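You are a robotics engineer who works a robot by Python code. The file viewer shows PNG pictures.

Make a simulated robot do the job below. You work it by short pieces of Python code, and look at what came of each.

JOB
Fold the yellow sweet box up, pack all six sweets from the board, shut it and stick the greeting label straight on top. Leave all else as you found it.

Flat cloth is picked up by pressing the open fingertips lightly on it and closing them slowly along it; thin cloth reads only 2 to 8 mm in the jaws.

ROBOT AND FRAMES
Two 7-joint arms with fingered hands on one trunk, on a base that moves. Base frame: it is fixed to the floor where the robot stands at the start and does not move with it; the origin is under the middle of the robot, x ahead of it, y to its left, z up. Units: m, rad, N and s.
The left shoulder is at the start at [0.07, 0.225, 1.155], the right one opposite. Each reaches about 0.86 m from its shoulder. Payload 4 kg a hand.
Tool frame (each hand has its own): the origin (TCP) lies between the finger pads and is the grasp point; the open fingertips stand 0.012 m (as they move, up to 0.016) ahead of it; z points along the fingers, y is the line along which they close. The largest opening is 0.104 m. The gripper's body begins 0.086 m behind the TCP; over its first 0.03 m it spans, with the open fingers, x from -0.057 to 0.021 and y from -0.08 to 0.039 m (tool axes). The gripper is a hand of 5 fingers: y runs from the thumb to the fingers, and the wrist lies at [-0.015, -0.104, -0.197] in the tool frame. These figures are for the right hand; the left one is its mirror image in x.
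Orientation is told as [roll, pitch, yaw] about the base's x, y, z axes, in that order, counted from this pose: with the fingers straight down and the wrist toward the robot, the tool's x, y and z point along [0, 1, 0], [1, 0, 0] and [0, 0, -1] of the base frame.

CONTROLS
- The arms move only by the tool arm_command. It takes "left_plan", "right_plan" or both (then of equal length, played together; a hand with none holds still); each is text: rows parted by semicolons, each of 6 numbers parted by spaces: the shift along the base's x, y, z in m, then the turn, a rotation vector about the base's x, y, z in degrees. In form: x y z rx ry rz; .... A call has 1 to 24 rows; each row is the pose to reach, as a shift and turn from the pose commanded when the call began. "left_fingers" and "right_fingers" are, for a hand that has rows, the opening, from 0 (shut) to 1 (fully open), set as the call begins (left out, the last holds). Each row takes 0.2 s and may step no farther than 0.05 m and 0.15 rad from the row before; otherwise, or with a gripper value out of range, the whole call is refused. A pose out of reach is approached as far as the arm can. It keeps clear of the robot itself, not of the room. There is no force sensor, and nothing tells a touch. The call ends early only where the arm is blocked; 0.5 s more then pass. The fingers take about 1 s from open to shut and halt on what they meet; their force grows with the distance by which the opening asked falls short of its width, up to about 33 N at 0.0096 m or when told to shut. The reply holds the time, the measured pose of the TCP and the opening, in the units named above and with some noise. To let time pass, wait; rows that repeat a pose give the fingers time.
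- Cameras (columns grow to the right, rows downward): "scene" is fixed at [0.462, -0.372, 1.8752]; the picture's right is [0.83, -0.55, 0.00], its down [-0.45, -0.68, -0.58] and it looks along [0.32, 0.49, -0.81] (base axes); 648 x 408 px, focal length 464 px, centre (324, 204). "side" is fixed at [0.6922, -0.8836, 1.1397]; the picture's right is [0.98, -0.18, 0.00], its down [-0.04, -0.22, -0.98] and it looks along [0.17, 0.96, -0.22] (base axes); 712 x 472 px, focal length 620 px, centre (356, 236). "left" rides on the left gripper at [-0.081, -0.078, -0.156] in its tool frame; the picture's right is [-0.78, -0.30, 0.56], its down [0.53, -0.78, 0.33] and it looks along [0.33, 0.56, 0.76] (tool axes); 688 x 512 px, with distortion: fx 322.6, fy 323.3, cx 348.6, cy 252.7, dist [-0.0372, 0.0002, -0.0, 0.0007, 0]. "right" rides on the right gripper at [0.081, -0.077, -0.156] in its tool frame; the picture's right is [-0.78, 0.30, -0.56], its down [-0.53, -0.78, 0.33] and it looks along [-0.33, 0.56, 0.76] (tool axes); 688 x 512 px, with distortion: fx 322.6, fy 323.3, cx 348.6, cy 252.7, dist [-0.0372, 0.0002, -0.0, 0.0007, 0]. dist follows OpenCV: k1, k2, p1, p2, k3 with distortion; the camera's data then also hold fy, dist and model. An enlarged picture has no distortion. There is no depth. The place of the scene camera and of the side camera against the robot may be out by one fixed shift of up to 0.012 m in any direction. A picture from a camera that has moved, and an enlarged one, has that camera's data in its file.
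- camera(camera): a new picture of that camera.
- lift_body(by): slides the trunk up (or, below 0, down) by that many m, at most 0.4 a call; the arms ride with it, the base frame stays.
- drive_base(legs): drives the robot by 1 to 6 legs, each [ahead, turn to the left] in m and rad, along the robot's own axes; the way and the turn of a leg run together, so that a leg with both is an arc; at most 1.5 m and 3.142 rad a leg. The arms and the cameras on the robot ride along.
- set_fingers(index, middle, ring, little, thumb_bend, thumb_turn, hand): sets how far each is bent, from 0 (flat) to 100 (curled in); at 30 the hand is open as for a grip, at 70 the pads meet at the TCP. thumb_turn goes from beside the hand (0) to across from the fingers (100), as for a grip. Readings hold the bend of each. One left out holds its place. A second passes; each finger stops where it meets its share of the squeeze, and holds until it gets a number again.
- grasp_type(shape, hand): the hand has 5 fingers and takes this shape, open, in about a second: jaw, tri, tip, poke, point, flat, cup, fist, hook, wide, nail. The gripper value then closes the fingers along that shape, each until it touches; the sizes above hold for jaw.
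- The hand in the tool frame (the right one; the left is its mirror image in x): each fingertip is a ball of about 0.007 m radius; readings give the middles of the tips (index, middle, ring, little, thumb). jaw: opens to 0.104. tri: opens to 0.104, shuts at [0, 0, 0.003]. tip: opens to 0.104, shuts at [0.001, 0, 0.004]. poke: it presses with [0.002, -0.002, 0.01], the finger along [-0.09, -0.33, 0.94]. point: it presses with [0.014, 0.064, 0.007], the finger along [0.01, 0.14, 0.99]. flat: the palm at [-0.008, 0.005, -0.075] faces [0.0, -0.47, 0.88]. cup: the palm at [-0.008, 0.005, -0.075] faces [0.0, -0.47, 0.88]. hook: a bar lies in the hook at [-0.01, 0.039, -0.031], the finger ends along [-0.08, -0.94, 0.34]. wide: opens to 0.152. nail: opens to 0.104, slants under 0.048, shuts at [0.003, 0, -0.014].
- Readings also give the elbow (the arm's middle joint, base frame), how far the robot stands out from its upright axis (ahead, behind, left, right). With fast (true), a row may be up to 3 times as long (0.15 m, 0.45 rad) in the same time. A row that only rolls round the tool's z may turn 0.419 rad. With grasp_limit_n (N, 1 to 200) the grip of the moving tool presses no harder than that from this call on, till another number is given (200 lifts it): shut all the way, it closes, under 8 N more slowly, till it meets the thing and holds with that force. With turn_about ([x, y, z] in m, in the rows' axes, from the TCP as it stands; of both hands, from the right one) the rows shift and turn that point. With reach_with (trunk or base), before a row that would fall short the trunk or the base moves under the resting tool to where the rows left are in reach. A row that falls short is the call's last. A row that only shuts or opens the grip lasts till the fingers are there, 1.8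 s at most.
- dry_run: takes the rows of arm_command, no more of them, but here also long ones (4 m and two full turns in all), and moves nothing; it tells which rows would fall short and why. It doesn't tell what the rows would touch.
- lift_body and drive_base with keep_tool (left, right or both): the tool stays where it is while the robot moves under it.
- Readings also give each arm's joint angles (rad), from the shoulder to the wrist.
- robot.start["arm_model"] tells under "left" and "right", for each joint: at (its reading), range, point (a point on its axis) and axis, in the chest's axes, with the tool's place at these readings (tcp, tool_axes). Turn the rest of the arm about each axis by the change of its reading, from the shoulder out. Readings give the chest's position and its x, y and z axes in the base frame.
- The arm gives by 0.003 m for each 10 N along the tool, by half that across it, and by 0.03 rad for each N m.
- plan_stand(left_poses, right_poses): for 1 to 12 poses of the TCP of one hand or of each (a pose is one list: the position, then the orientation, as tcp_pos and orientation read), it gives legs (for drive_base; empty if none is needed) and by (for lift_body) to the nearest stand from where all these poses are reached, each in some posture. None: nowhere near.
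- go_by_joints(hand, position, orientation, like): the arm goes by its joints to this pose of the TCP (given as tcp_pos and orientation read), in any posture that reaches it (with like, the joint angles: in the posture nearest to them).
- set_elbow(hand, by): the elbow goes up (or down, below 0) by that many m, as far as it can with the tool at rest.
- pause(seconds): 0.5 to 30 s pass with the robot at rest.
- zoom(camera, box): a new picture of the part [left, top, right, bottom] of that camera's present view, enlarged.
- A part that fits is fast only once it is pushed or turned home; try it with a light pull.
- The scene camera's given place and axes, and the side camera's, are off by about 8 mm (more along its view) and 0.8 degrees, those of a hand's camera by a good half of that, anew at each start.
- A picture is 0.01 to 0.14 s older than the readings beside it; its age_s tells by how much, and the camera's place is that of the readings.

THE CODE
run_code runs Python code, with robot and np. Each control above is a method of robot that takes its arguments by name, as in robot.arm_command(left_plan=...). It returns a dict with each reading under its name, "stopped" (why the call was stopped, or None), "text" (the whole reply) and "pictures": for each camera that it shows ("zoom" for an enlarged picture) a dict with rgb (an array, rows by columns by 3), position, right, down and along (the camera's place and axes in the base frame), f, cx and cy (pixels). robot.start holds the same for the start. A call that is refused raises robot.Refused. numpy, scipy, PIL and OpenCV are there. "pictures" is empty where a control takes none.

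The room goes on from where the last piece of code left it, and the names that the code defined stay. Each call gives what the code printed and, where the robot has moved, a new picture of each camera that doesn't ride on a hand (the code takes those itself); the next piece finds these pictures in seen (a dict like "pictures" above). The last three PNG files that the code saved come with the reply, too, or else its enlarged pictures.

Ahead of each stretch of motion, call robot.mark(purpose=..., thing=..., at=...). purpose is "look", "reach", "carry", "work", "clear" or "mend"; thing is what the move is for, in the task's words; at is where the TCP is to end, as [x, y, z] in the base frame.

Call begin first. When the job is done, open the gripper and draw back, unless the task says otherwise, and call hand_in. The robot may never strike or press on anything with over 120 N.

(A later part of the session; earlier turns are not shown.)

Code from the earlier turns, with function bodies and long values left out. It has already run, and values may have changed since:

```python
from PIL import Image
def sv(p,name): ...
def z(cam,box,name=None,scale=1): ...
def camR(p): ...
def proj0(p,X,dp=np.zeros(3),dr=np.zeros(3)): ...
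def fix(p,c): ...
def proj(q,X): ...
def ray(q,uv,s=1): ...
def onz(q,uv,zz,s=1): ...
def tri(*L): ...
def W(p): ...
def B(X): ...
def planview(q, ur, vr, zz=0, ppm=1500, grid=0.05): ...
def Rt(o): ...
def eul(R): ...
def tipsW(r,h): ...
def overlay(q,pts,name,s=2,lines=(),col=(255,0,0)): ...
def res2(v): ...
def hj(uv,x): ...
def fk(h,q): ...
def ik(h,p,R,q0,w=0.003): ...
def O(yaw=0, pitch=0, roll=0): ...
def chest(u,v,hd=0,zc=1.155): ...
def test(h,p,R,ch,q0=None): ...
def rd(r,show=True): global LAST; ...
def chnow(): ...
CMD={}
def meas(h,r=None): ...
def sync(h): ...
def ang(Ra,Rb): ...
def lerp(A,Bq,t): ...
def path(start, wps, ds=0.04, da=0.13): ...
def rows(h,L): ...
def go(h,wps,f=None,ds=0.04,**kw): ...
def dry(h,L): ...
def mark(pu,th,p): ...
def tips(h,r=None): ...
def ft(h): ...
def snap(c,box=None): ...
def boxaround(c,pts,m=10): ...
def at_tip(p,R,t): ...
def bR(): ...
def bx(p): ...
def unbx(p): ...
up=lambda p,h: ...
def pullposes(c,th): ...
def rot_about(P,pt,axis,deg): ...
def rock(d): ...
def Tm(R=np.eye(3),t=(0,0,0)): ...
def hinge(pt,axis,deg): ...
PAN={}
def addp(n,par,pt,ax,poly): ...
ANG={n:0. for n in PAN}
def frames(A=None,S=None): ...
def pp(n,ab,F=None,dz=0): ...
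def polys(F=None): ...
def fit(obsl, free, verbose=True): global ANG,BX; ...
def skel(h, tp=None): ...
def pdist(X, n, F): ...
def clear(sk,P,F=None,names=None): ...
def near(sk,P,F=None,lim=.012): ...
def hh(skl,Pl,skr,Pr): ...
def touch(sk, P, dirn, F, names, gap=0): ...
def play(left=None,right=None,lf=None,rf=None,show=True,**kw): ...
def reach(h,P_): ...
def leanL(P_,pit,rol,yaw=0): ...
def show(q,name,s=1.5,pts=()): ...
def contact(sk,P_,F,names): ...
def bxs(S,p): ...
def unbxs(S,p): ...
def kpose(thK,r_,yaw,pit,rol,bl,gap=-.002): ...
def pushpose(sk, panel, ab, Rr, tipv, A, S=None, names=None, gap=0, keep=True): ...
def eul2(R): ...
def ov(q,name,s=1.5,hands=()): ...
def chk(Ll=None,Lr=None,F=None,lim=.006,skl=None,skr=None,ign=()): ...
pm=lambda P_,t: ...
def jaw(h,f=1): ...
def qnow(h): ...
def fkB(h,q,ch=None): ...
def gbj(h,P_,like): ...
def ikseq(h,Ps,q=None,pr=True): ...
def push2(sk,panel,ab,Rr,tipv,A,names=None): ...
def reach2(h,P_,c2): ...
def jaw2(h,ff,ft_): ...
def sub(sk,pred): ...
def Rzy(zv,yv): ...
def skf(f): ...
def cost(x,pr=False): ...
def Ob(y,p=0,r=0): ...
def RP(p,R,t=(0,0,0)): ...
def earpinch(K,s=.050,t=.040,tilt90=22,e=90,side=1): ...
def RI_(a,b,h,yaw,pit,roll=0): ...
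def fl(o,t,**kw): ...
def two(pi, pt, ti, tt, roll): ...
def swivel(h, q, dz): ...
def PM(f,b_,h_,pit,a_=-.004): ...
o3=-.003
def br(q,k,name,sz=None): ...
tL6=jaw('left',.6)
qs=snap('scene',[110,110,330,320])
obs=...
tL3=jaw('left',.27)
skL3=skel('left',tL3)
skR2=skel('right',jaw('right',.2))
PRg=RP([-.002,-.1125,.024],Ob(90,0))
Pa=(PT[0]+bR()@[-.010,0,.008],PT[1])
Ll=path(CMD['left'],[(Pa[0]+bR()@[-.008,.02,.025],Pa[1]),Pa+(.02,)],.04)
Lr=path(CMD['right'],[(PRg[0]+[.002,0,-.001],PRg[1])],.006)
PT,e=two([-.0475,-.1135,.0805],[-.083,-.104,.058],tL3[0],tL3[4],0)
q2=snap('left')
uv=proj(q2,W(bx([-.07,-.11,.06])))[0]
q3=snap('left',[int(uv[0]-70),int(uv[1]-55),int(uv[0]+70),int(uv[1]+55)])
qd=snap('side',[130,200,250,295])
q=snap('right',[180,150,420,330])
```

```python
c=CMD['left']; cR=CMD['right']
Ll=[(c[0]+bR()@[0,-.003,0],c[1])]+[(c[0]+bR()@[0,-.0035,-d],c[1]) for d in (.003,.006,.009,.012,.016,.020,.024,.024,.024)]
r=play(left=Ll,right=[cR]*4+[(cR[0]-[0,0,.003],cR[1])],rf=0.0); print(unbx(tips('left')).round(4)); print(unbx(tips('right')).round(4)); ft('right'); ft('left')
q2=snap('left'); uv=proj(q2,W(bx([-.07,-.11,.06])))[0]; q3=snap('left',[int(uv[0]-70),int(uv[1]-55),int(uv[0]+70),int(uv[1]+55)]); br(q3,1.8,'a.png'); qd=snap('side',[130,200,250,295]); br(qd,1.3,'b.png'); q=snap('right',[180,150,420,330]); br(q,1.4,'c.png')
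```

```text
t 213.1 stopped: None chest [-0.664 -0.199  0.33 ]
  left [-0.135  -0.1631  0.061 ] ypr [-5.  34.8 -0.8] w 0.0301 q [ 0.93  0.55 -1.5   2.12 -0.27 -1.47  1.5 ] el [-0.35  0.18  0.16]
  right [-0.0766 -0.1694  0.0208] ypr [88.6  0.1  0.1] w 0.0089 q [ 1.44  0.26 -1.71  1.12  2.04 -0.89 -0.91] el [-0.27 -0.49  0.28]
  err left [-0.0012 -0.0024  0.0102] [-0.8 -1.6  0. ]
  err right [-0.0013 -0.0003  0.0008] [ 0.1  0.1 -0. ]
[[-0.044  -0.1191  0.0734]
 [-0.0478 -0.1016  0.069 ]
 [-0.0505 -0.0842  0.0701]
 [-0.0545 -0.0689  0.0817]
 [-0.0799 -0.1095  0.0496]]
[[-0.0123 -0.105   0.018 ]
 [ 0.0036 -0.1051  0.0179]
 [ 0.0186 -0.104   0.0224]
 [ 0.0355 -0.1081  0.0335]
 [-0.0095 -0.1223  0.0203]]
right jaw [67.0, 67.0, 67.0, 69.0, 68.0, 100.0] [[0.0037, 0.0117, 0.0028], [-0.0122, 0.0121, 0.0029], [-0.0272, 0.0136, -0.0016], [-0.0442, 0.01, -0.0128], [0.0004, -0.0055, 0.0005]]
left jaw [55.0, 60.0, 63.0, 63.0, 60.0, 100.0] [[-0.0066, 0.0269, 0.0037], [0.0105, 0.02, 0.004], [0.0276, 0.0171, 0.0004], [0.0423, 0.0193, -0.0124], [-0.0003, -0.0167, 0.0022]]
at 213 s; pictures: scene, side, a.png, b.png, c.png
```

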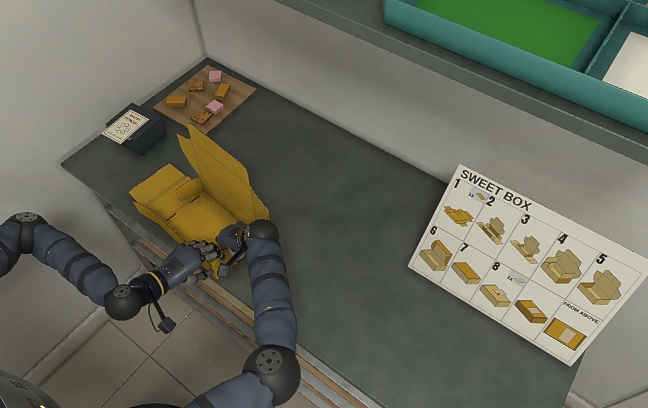

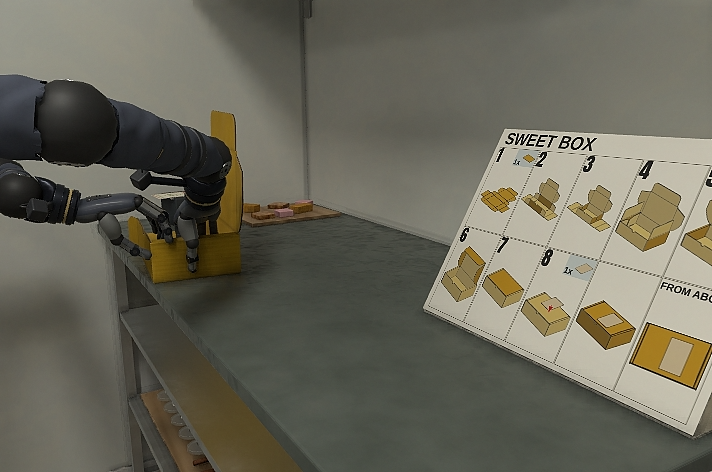

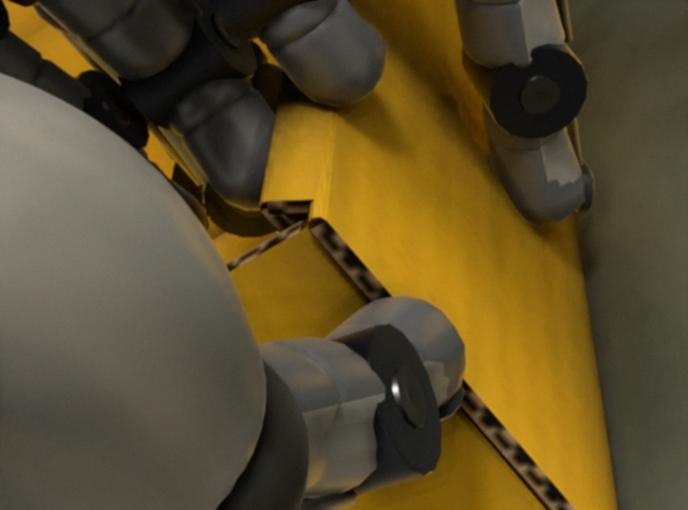

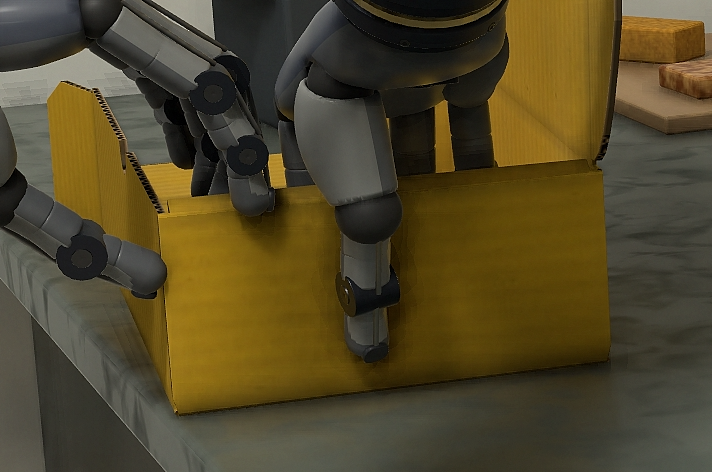

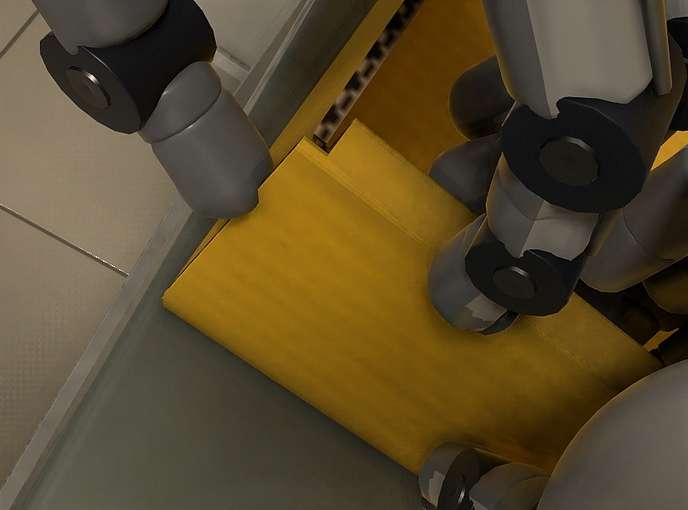

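```python
import inspect
for k,v in PAN.items(): print(k,v[0],np.round(v[1],4) if v[1] is not None else None,v[2],np.round(v[3],4).tolist())
qs=snap('scene',[110,110,370,350]); qd=snap('side',[60,80,340,340]); ql=snap('left'); qr=snap('right')
a=Image.fromarray(qs['rgb']); b=Image.fromarray(qd['rgb']); print(a.size,b.size)
a.save('a.png'); b.save('b.png')
im=Image.new('RGB',(688*2,512)); im.paste(Image.fromarray(ql['rgb']),(0,0)); im.paste(Image.fromarray(qr['rgb']),(688,0)); im.save('c.png')
```

```text
base None [ 0.      0.     -0.0015] (0, 1, 0) [[-0.076, -0.118, 0.0], [0.076, -0.118, 0.0], [0.076, 0.118, 0.0], [-0.076, 0.118, 0.0]]
F base [-0.076   0.     -0.0015] (0, 1, 0) [[-0.076, -0.1155, 0.0], [-0.147, -0.1155, 0.0], [-0.147, 0.1155, 0.0], [-0.076, 0.1155, 0.0]]
K base [ 0.076   0.     -0.0015] (0, -1, 0) [[0.076, -0.1155, 0.0], [0.147, -0.1155, 0.0], [0.147, 0.1155, 0.0], [0.076, 0.1155, 0.0]]
lid K [ 0.147   0.     -0.0015] (0, -1, 0) [[0.147, -0.107, 0.0], [0.296, -0.107, 0.0], [0.296, 0.107, 0.0], [0.147, 0.107, 0.0]]
tuck lid [ 0.296   0.     -0.0015] (0, -1, 0) [[0.296, -0.102, 0.0], [0.343, -0.102, 0.0], [0.355, -0.097, 0.0], [0.361, -0.084, 0.0], [0.361, 0.084, 0.0], [0.355, 0.097, 0.0], [0.343, 0.102, 0.0], [0.296, 0.102, 0.0]]
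eFR F [ 0.     -0.1145 -0.0015] (-1, 0, 0) [[-0.08, -0.1145, 0.0], [-0.08, -0.183, 0.0], [-0.084, -0.1865, 0.0], [-0.1295, -0.1865, 0.0], [-0.1415, -0.162, 0.0], [-0.1445, -0.1145, 0.0]]
eKR K [ 0.     -0.1145 -0.0015] (-1, 0, 0) [[0.08, -0.1145, 0.0], [0.08, -0.183, 0.0], [0.084, -0.1865, 0.0], [0.1295, -0.1865, 0.0], [0.1415, -0.162, 0.0], [0.1445, -0.1145, 0.0]]
oR base [ 0.     -0.118  -0.0015] (-1, 0, 0) [[-0.0775, -0.118, 0.0], [-0.0775, -0.189, 0.0], [0.0775, -0.189, 0.0], [0.0775, -0.118, 0.0]]
bR oR [ 0.     -0.1895 -0.0015] (-1, 0, 0) [[-0.0735, -0.189, 0.0], [-0.0735, -0.196, 0.0], [0.0735, -0.196, 0.0], [0.0735, -0.189, 0.0]]
iR bR [ 0.     -0.196  -0.0015] (-1, 0, 0) [[-0.0735, -0.196, 0.0], [-0.0702, -0.264, 0.0], [0.0702, -0.264, 0.0], [0.0735, -0.196, 0.0]]
wR lid [ 0.     -0.106  -0.0015] (-1, 0, 0) [[0.15, -0.106, 0.0], [0.153, -0.121, 0.0], [0.16, -0.134, 0.0], [0.178, -0.151, 0.0], [0.212, -0.168, 0.0], [0.267, -0.168, 0.0], [0.289, -0.106, 0.0]]
eFL F [ 0.      0.1145 -0.0015] (1, 0, 0) [[-0.08, 0.1145, 0.0], [-0.08, 0.183, 0.0], [-0.084, 0.1865, 0.0], [-0.1295, 0.1865, 0.0], [-0.1415, 0.162, 0.0], [-0.1445, 0.1145, 0.0]]
eKL K [ 0.      0.1145 -0.0015] (1, 0, 0) [[0.08, 0.1145, 0.0], [0.08, 0.183, 0.0], [0.084, 0.1865, 0.0], [0.1295, 0.1865, 0.0], [0.1415, 0.162, 0.0], [0.1445, 0.1145, 0.0]]
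oL base [ 0.      0.118  -0.0015] (1, 0, 0) [[-0.0775, 0.118, 0.0], [-0.0775, 0.189, 0.0], [0.0775, 0.189, 0.0], [0.0775, 0.118, 0.0]]
bL oL [ 0.      0.1895 -0.0015] (1, 0, 0) [[-0.0735, 0.189, 0.0], [-0.0735, 0.196, 0.0], [0.0735, 0.196, 0.0], [0.0735, 0.189, 0.0]]
iL bL [ 0.      0.196  -0.0015] (1, 0, 0) [[-0.0735, 0.196, 0.0], [-0.0702, 0.264, 0.0], [0.0702, 0.264, 0.0], [0.0735, 0.196, 0.0]]
wL lid [ 0.      0.106  -0.0015] (1, 0, 0) [[0.15, 0.106, 0.0], [0.153, 0.121, 0.0], [0.16, 0.134, 0.0], [0.178, 0.151, 0.0], [0.212, 0.168, 0.0], [0.267, 0.168, 0.0], [0.289, 0.106, 0.0]]
(648, 408) (712, 472)
at 213 s; pictures: a.png, b.png, c.png
```

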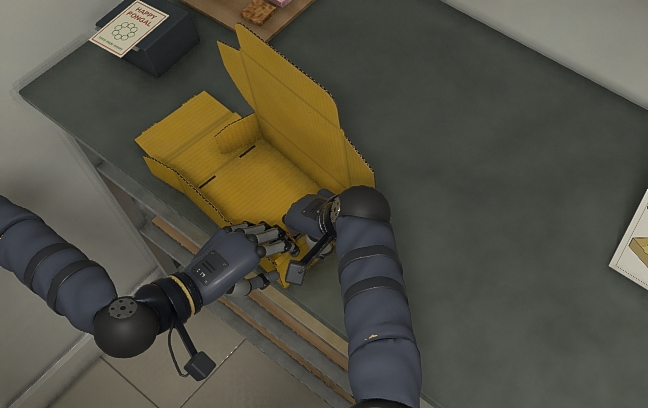

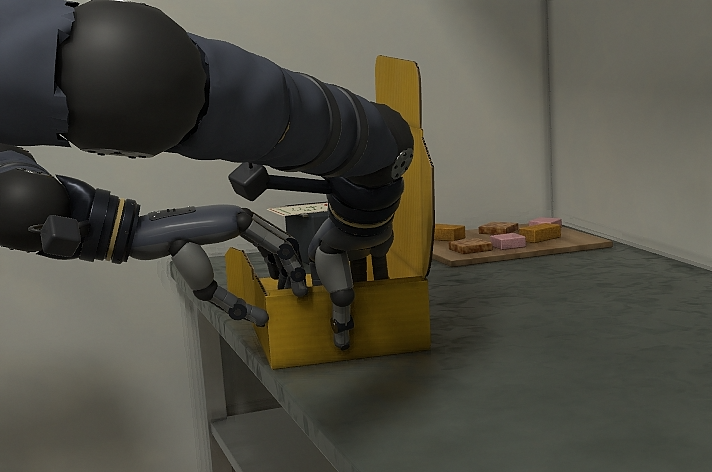

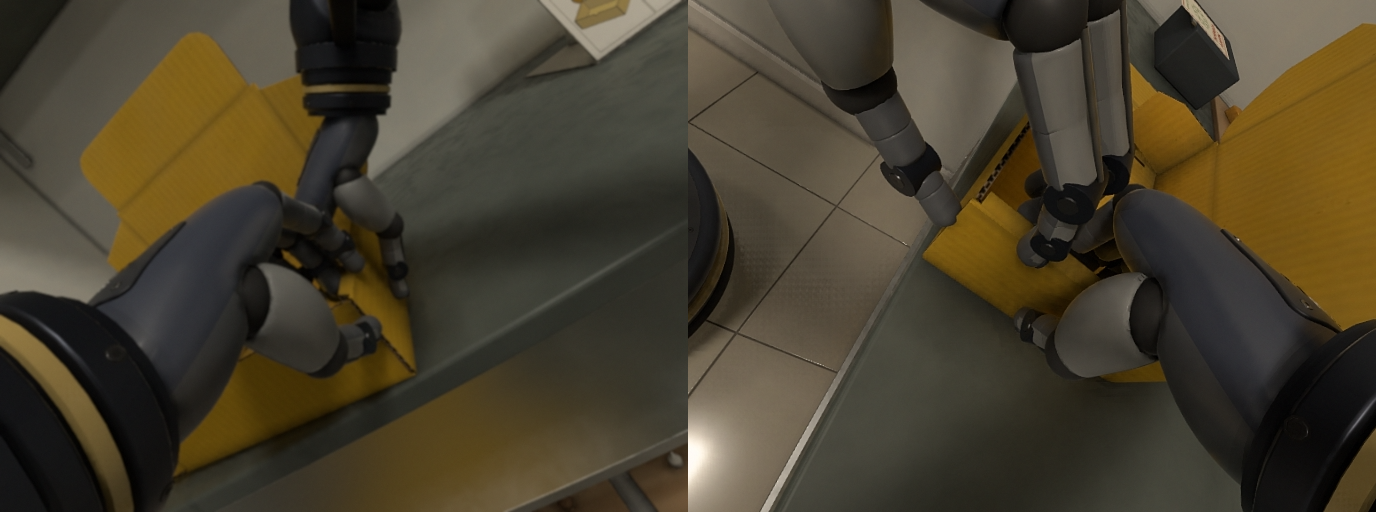

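```python
qs=snap('scene',[150,150,330,290]); qd=snap('side',[120,190,260,300])
show(qs,'a.png',2); show(qd,'b.png',2)
print(CMD['left'][0],CMD['right'][0],meas('left')[0],meas('right')[0]); print(tips('left').round(4)); print(tips('right').round(4))
```

```text
[-0.1338 -0.1607  0.0508] [-0.0752 -0.1691  0.02  ] [-0.135  -0.1631  0.061 ] [-0.0766 -0.1694  0.0208]
[[-0.1116 -0.1719  0.0734]
 [-0.1154 -0.1544  0.069 ]
 [-0.1182 -0.1369  0.0701]
 [-0.1223 -0.1216  0.0817]
 [-0.1475 -0.1624  0.0496]]
[[-0.08   -0.1576  0.018 ]
 [-0.0641 -0.1576  0.0179]
 [-0.049  -0.1565  0.0224]
 [-0.0321 -0.1605  0.0335]
 [-0.0771 -0.1749  0.0203]]
at 213 s; pictures: a.png, b.png
```

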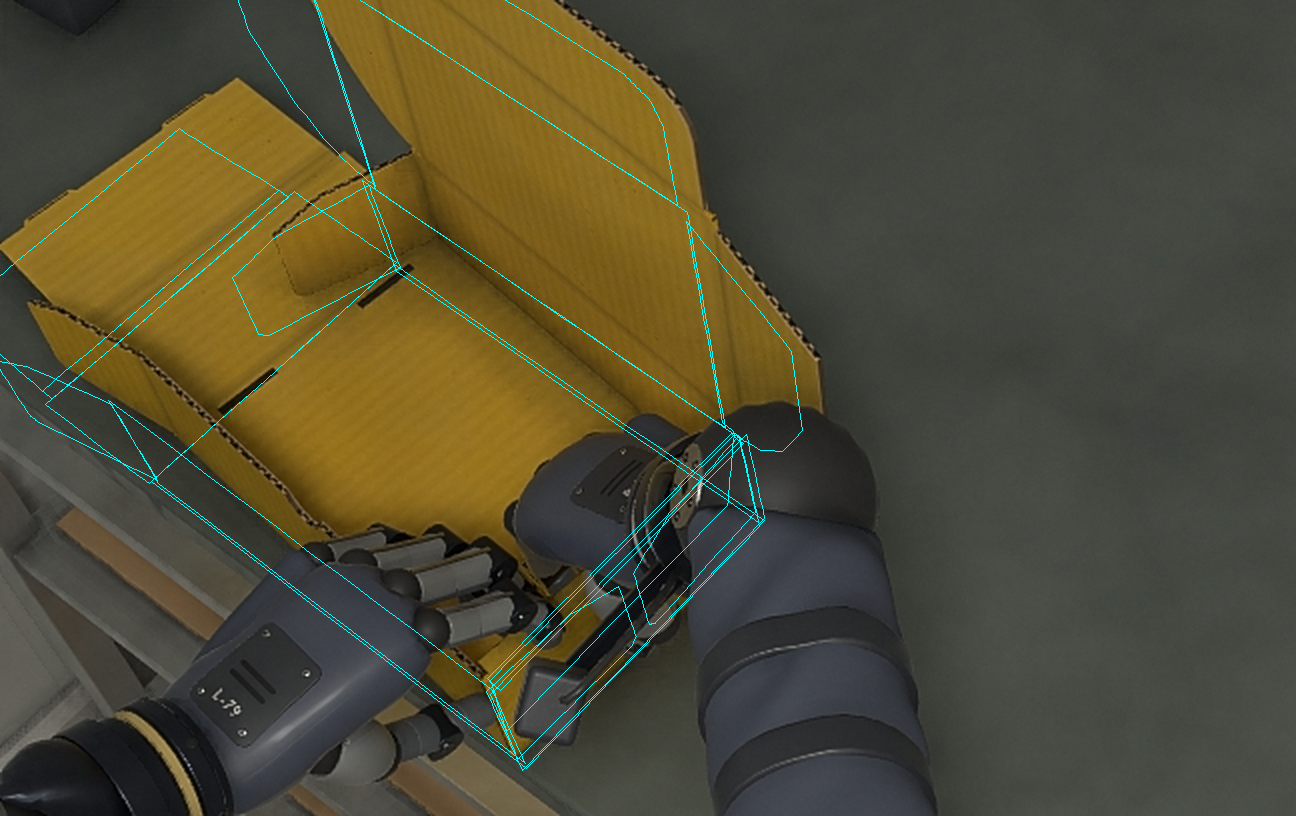

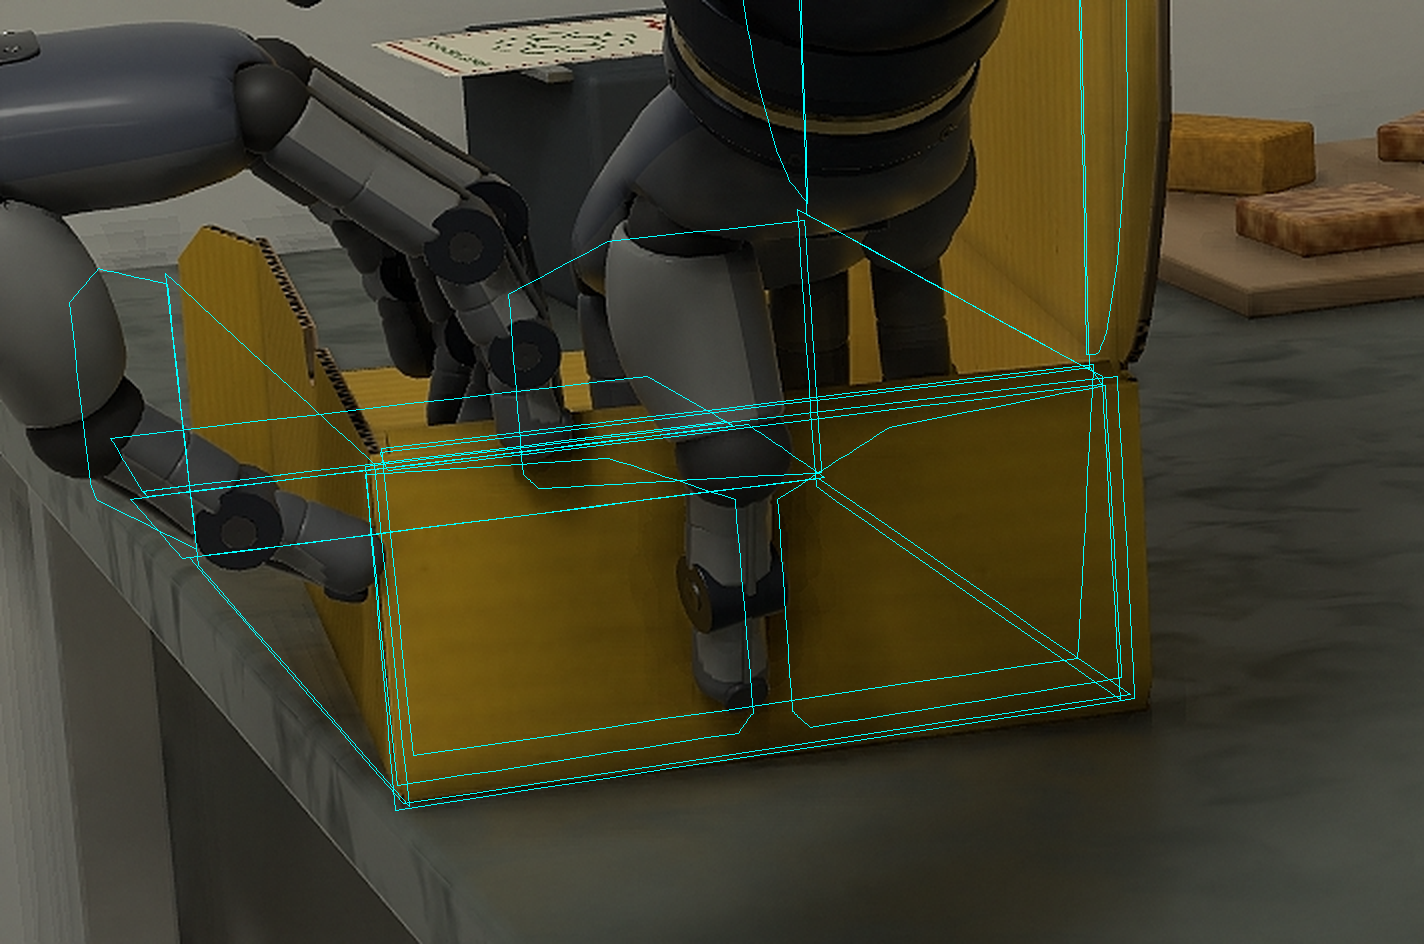

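```python
fit([(qs,2,'iL',(.0702,.264),(237,79)),(qs,2,'oL',(.0775,.189),(346,152)),(qs,2,'base',(.0405,.1113),(386,286)),(qs,2,'base',(-.0405,.1113),(247,392)),
     (qd,2,'oR',(-.0775,-.118),(400,800),-.003),(qd,2,'oR',(.0775,-.118),(1150,707),-.003),(qs,2,'eFL',(-.1295,.1865),(28,301)),(qs,2,'eKL',(.1295,.1865),(274,235))],['u','v','th','eFL','eKL','F'])
show(qs,'a.png',2); show(qd,'b.png',2)
print(unbx(tips('left')).round(4)); print(unbx(tips('right')).round(4))
```

```text
{'u': np.float64(-53.9), 'v': np.float64(-46.4), 'th': np.float64(-5.2), 'eFL': np.float64(-11.0), 'eKL': np.float64(73.5), 'F': np.float64(88.5)} res mm [2.6 0.7 0.7 1.3 1.3 1.4 0.  1.8]
[[-0.046  -0.1302  0.0734]
 [-0.0515 -0.1132  0.069 ]
 [-0.0559 -0.096   0.0701]
 [-0.0613 -0.0812  0.0817]
 [-0.0827 -0.1241  0.0496]]
[[-0.0159 -0.1131  0.018 ]
 [-0.0001 -0.1117  0.0179]
 [ 0.0148 -0.1092  0.0224]
 [ 0.032  -0.1117  0.0335]
 [-0.0115 -0.1301  0.0203]]
at 213 s; pictures: a.png, b.png
```

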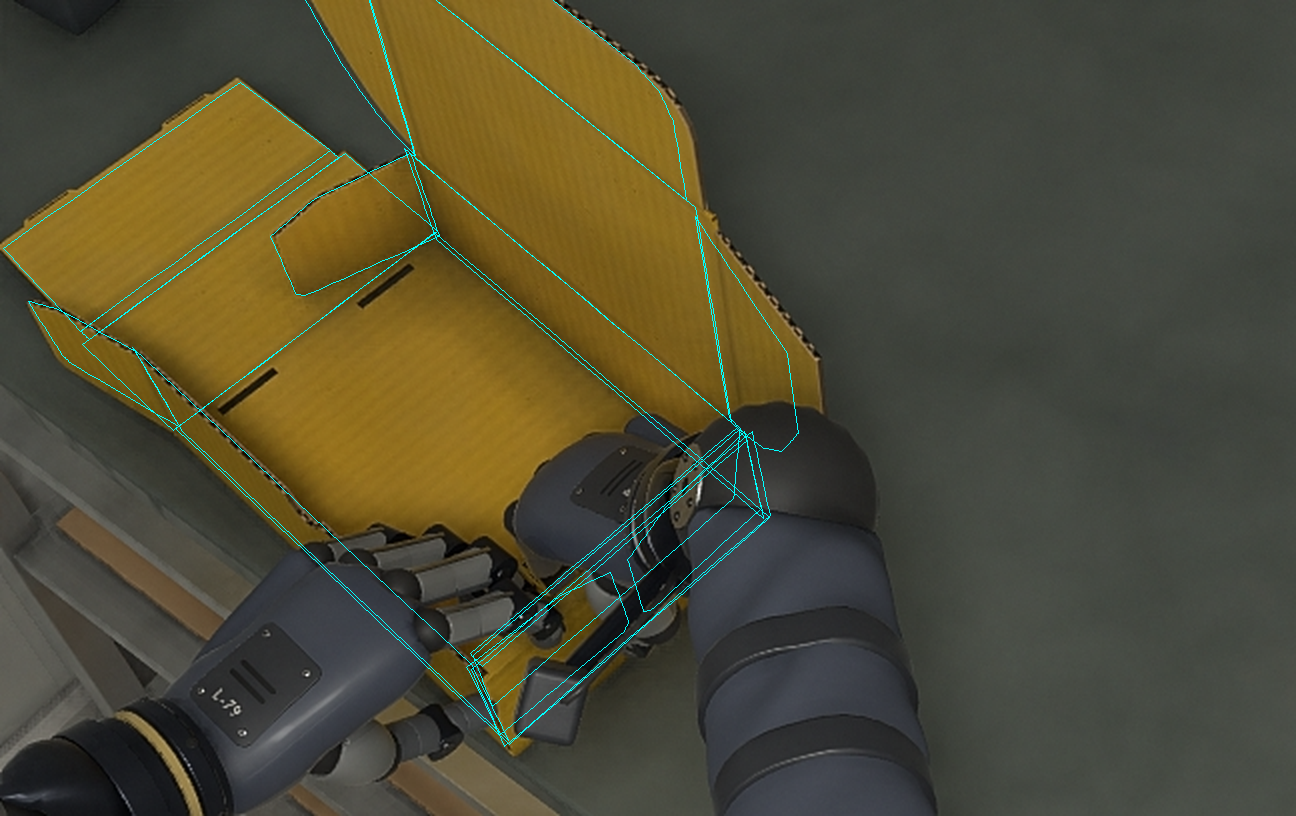

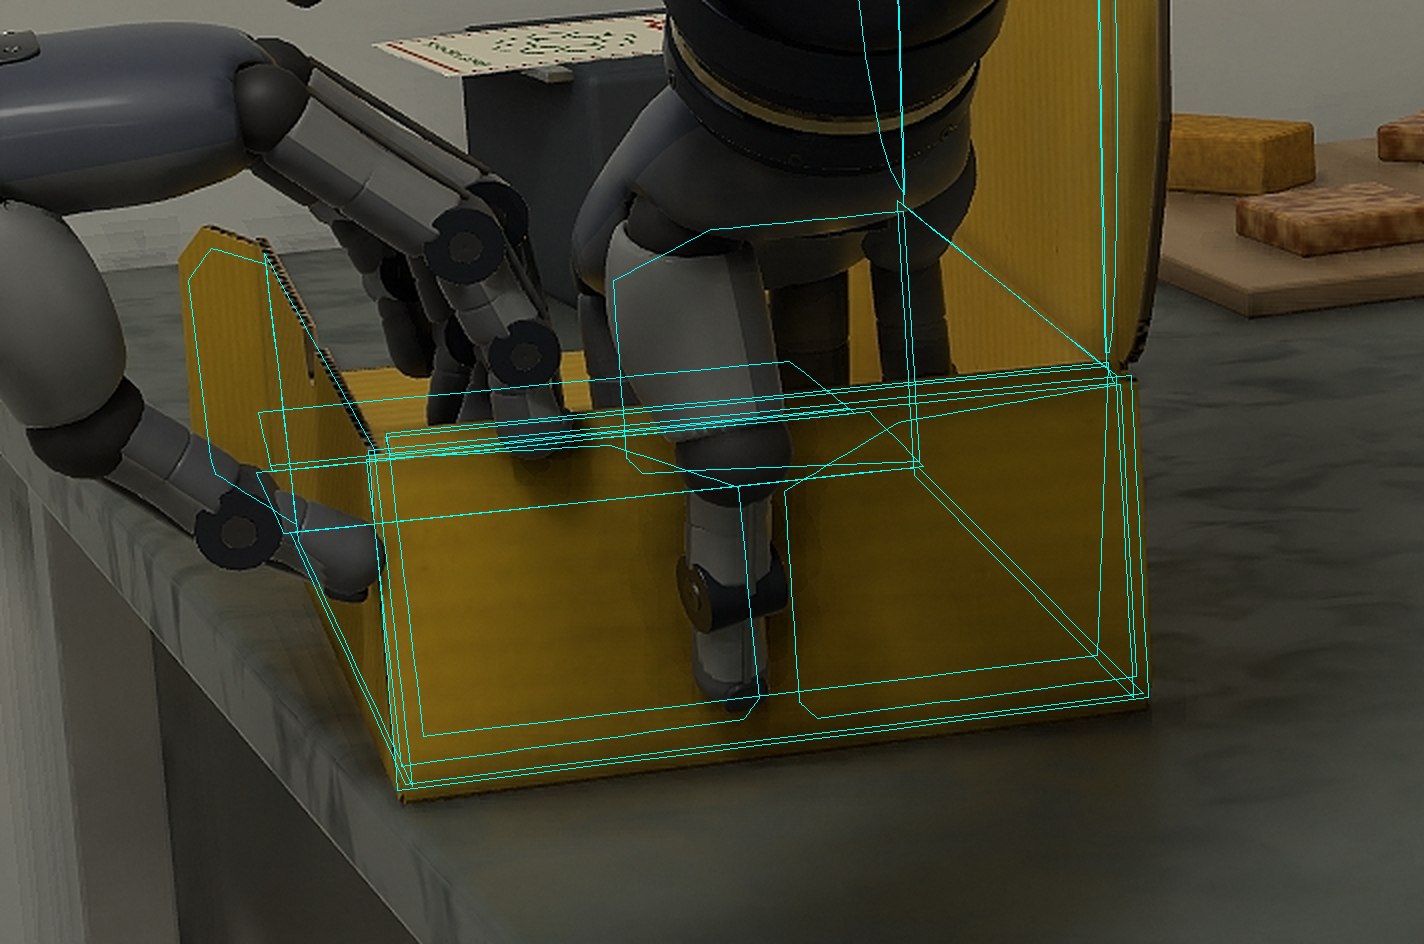

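```python
Pup=RP([-.085,-.02,.125],Ob(-8,22),tL6[0])
m=meas('left')
L=path(CMD['left'],[(m[0]+[-.004,0,.012],None,.012),(m[0]+[-.008,.02,.04],None,.03),Pup])
sk=skel('left')
chk(L,None,skl=sk,skr=skel('right'))
mark('clear','right side wall of the box',Pup[0])
r=play(left=L,right=[CMD['right']],rf=.4)
ql=snap('left'); qr=snap('right')
br(ql,1.6,'a.png',(1376,1024)); br(qr,1.6,'b.png',(1376,1024))
```

```text
0 L 0.345 {'F': (0.001, 'th2'), 'eFR': (-0.0038, 'mid3'), 'oR': (-0.0027, 'mid3'), 'bR': (-0.006, 'mid3'), 'iR': (-0.0077, 'mid3')} R 0.565  (0.007, 'mid2', 'palm')
1 L 0.339 {'F': (0.0035, 'th2'), 'eFR': (0.0042, 'th2'), 'oR': (0.0021, 'th2'), 'bR': (0.0, 'mid3'), 'iR': (0.0, 'mid3')} R 0.565  (0.009, 'mid2', 'palm')
2 L 0.327 {'F': (0.0044, 'th2'), 'eFR': (0.0058, 'th2'), 'oR': (0.0051, 'th2')} R 0.565  (0.011, 'mid2', 'palm')
3 L 0.315 {} R 0.565  (0.015, 'idx3', 'palm')
4 L 0.292 {} R 0.565  (0.032, 'idx3', 'palm')
5 L 0.275 {} R 0.565  (0.059, 'idx3', 'palm')
6 L 0.265 {} R 0.565  (0.09, 'idx3', 'palm')
t 215.2 stopped: None chest [-0.661 -0.199  0.33 ]
  left [-0.1741 -0.0471  0.1153] ypr [-13.   21.8  -0.2] w 0.0282 q [ 1.1   1.06 -1.35  2.42  0.31 -1.19  1.29] el [-0.43  0.31  0.25]
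  right [-0.0776 -0.1704  0.0174] ypr [88.7 -0.2  0.4] w 0.0426 q [ 1.44  0.26 -1.72  1.13  2.04 -0.89 -0.9 ] el [-0.27 -0.49  0.28]
  err left [ 0.0019 -0.0031 -0.0021] [-0.2  0.2  0.2]
  err right [-0.0023 -0.0013 -0.0026] [-0.2  0.4  0.1]
at 215 s; pictures: scene, side, a.png, b.png
```

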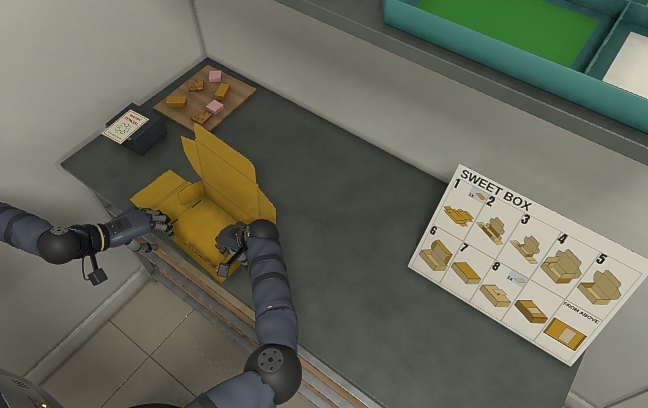

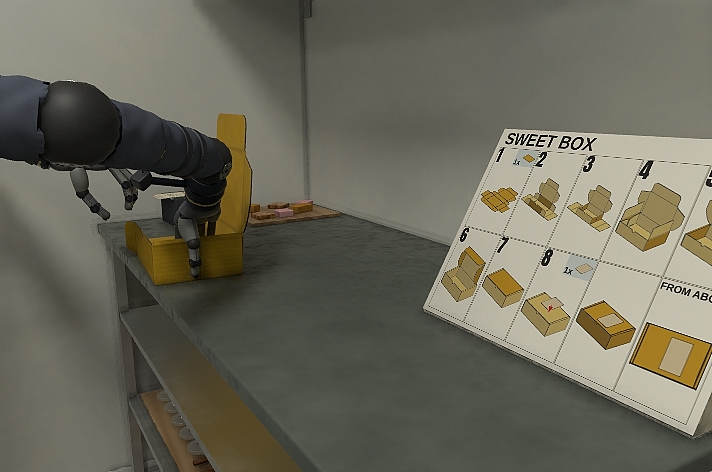

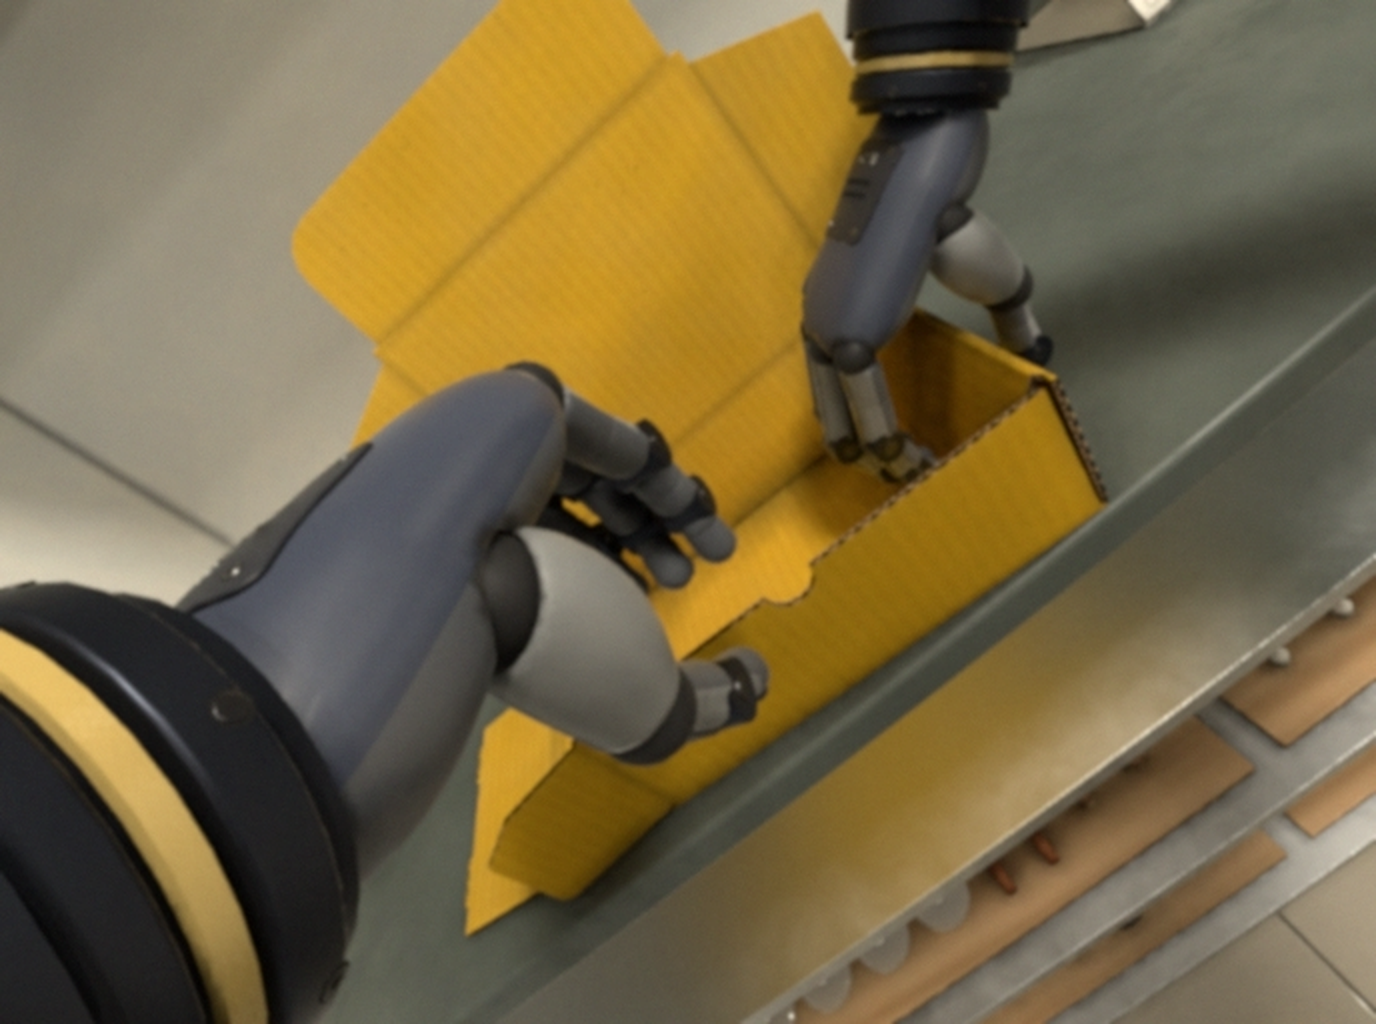

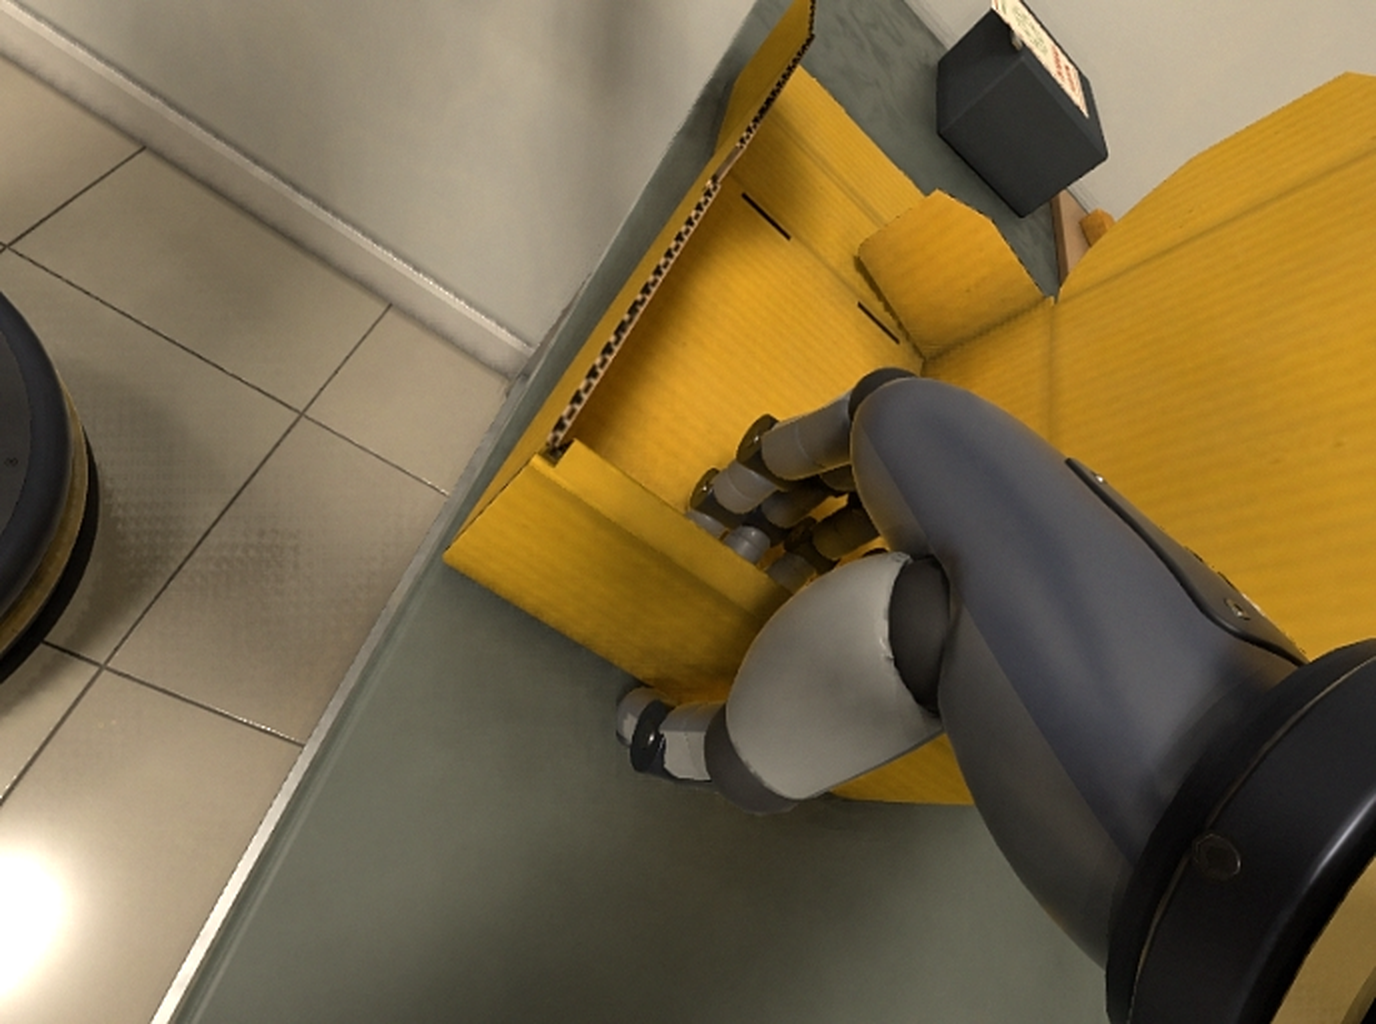

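```python
z=snap('left',[410,140,570,270]); br(z,2.2,'a.png',(1280,1040))
z2=snap('right',[200,190,420,370]); br(z2,1.8,'b.png',(1320,1080))
print(z['rgb'].shape, z2['rgb'].shape)
show(ql,'c.png',2)
print(unbx(tips('right')).round(4))
```

```text
(510, 688, 3) (510, 688, 3)
[[-0.0204 -0.0977  0.0136]
 [-0.0035 -0.0972  0.0145]
 [ 0.0122 -0.0956  0.0168]
 [ 0.028  -0.0927  0.0282]
 [-0.0107 -0.1544  0.0149]]
at 215 s; pictures: a.png, b.png, c.png
```

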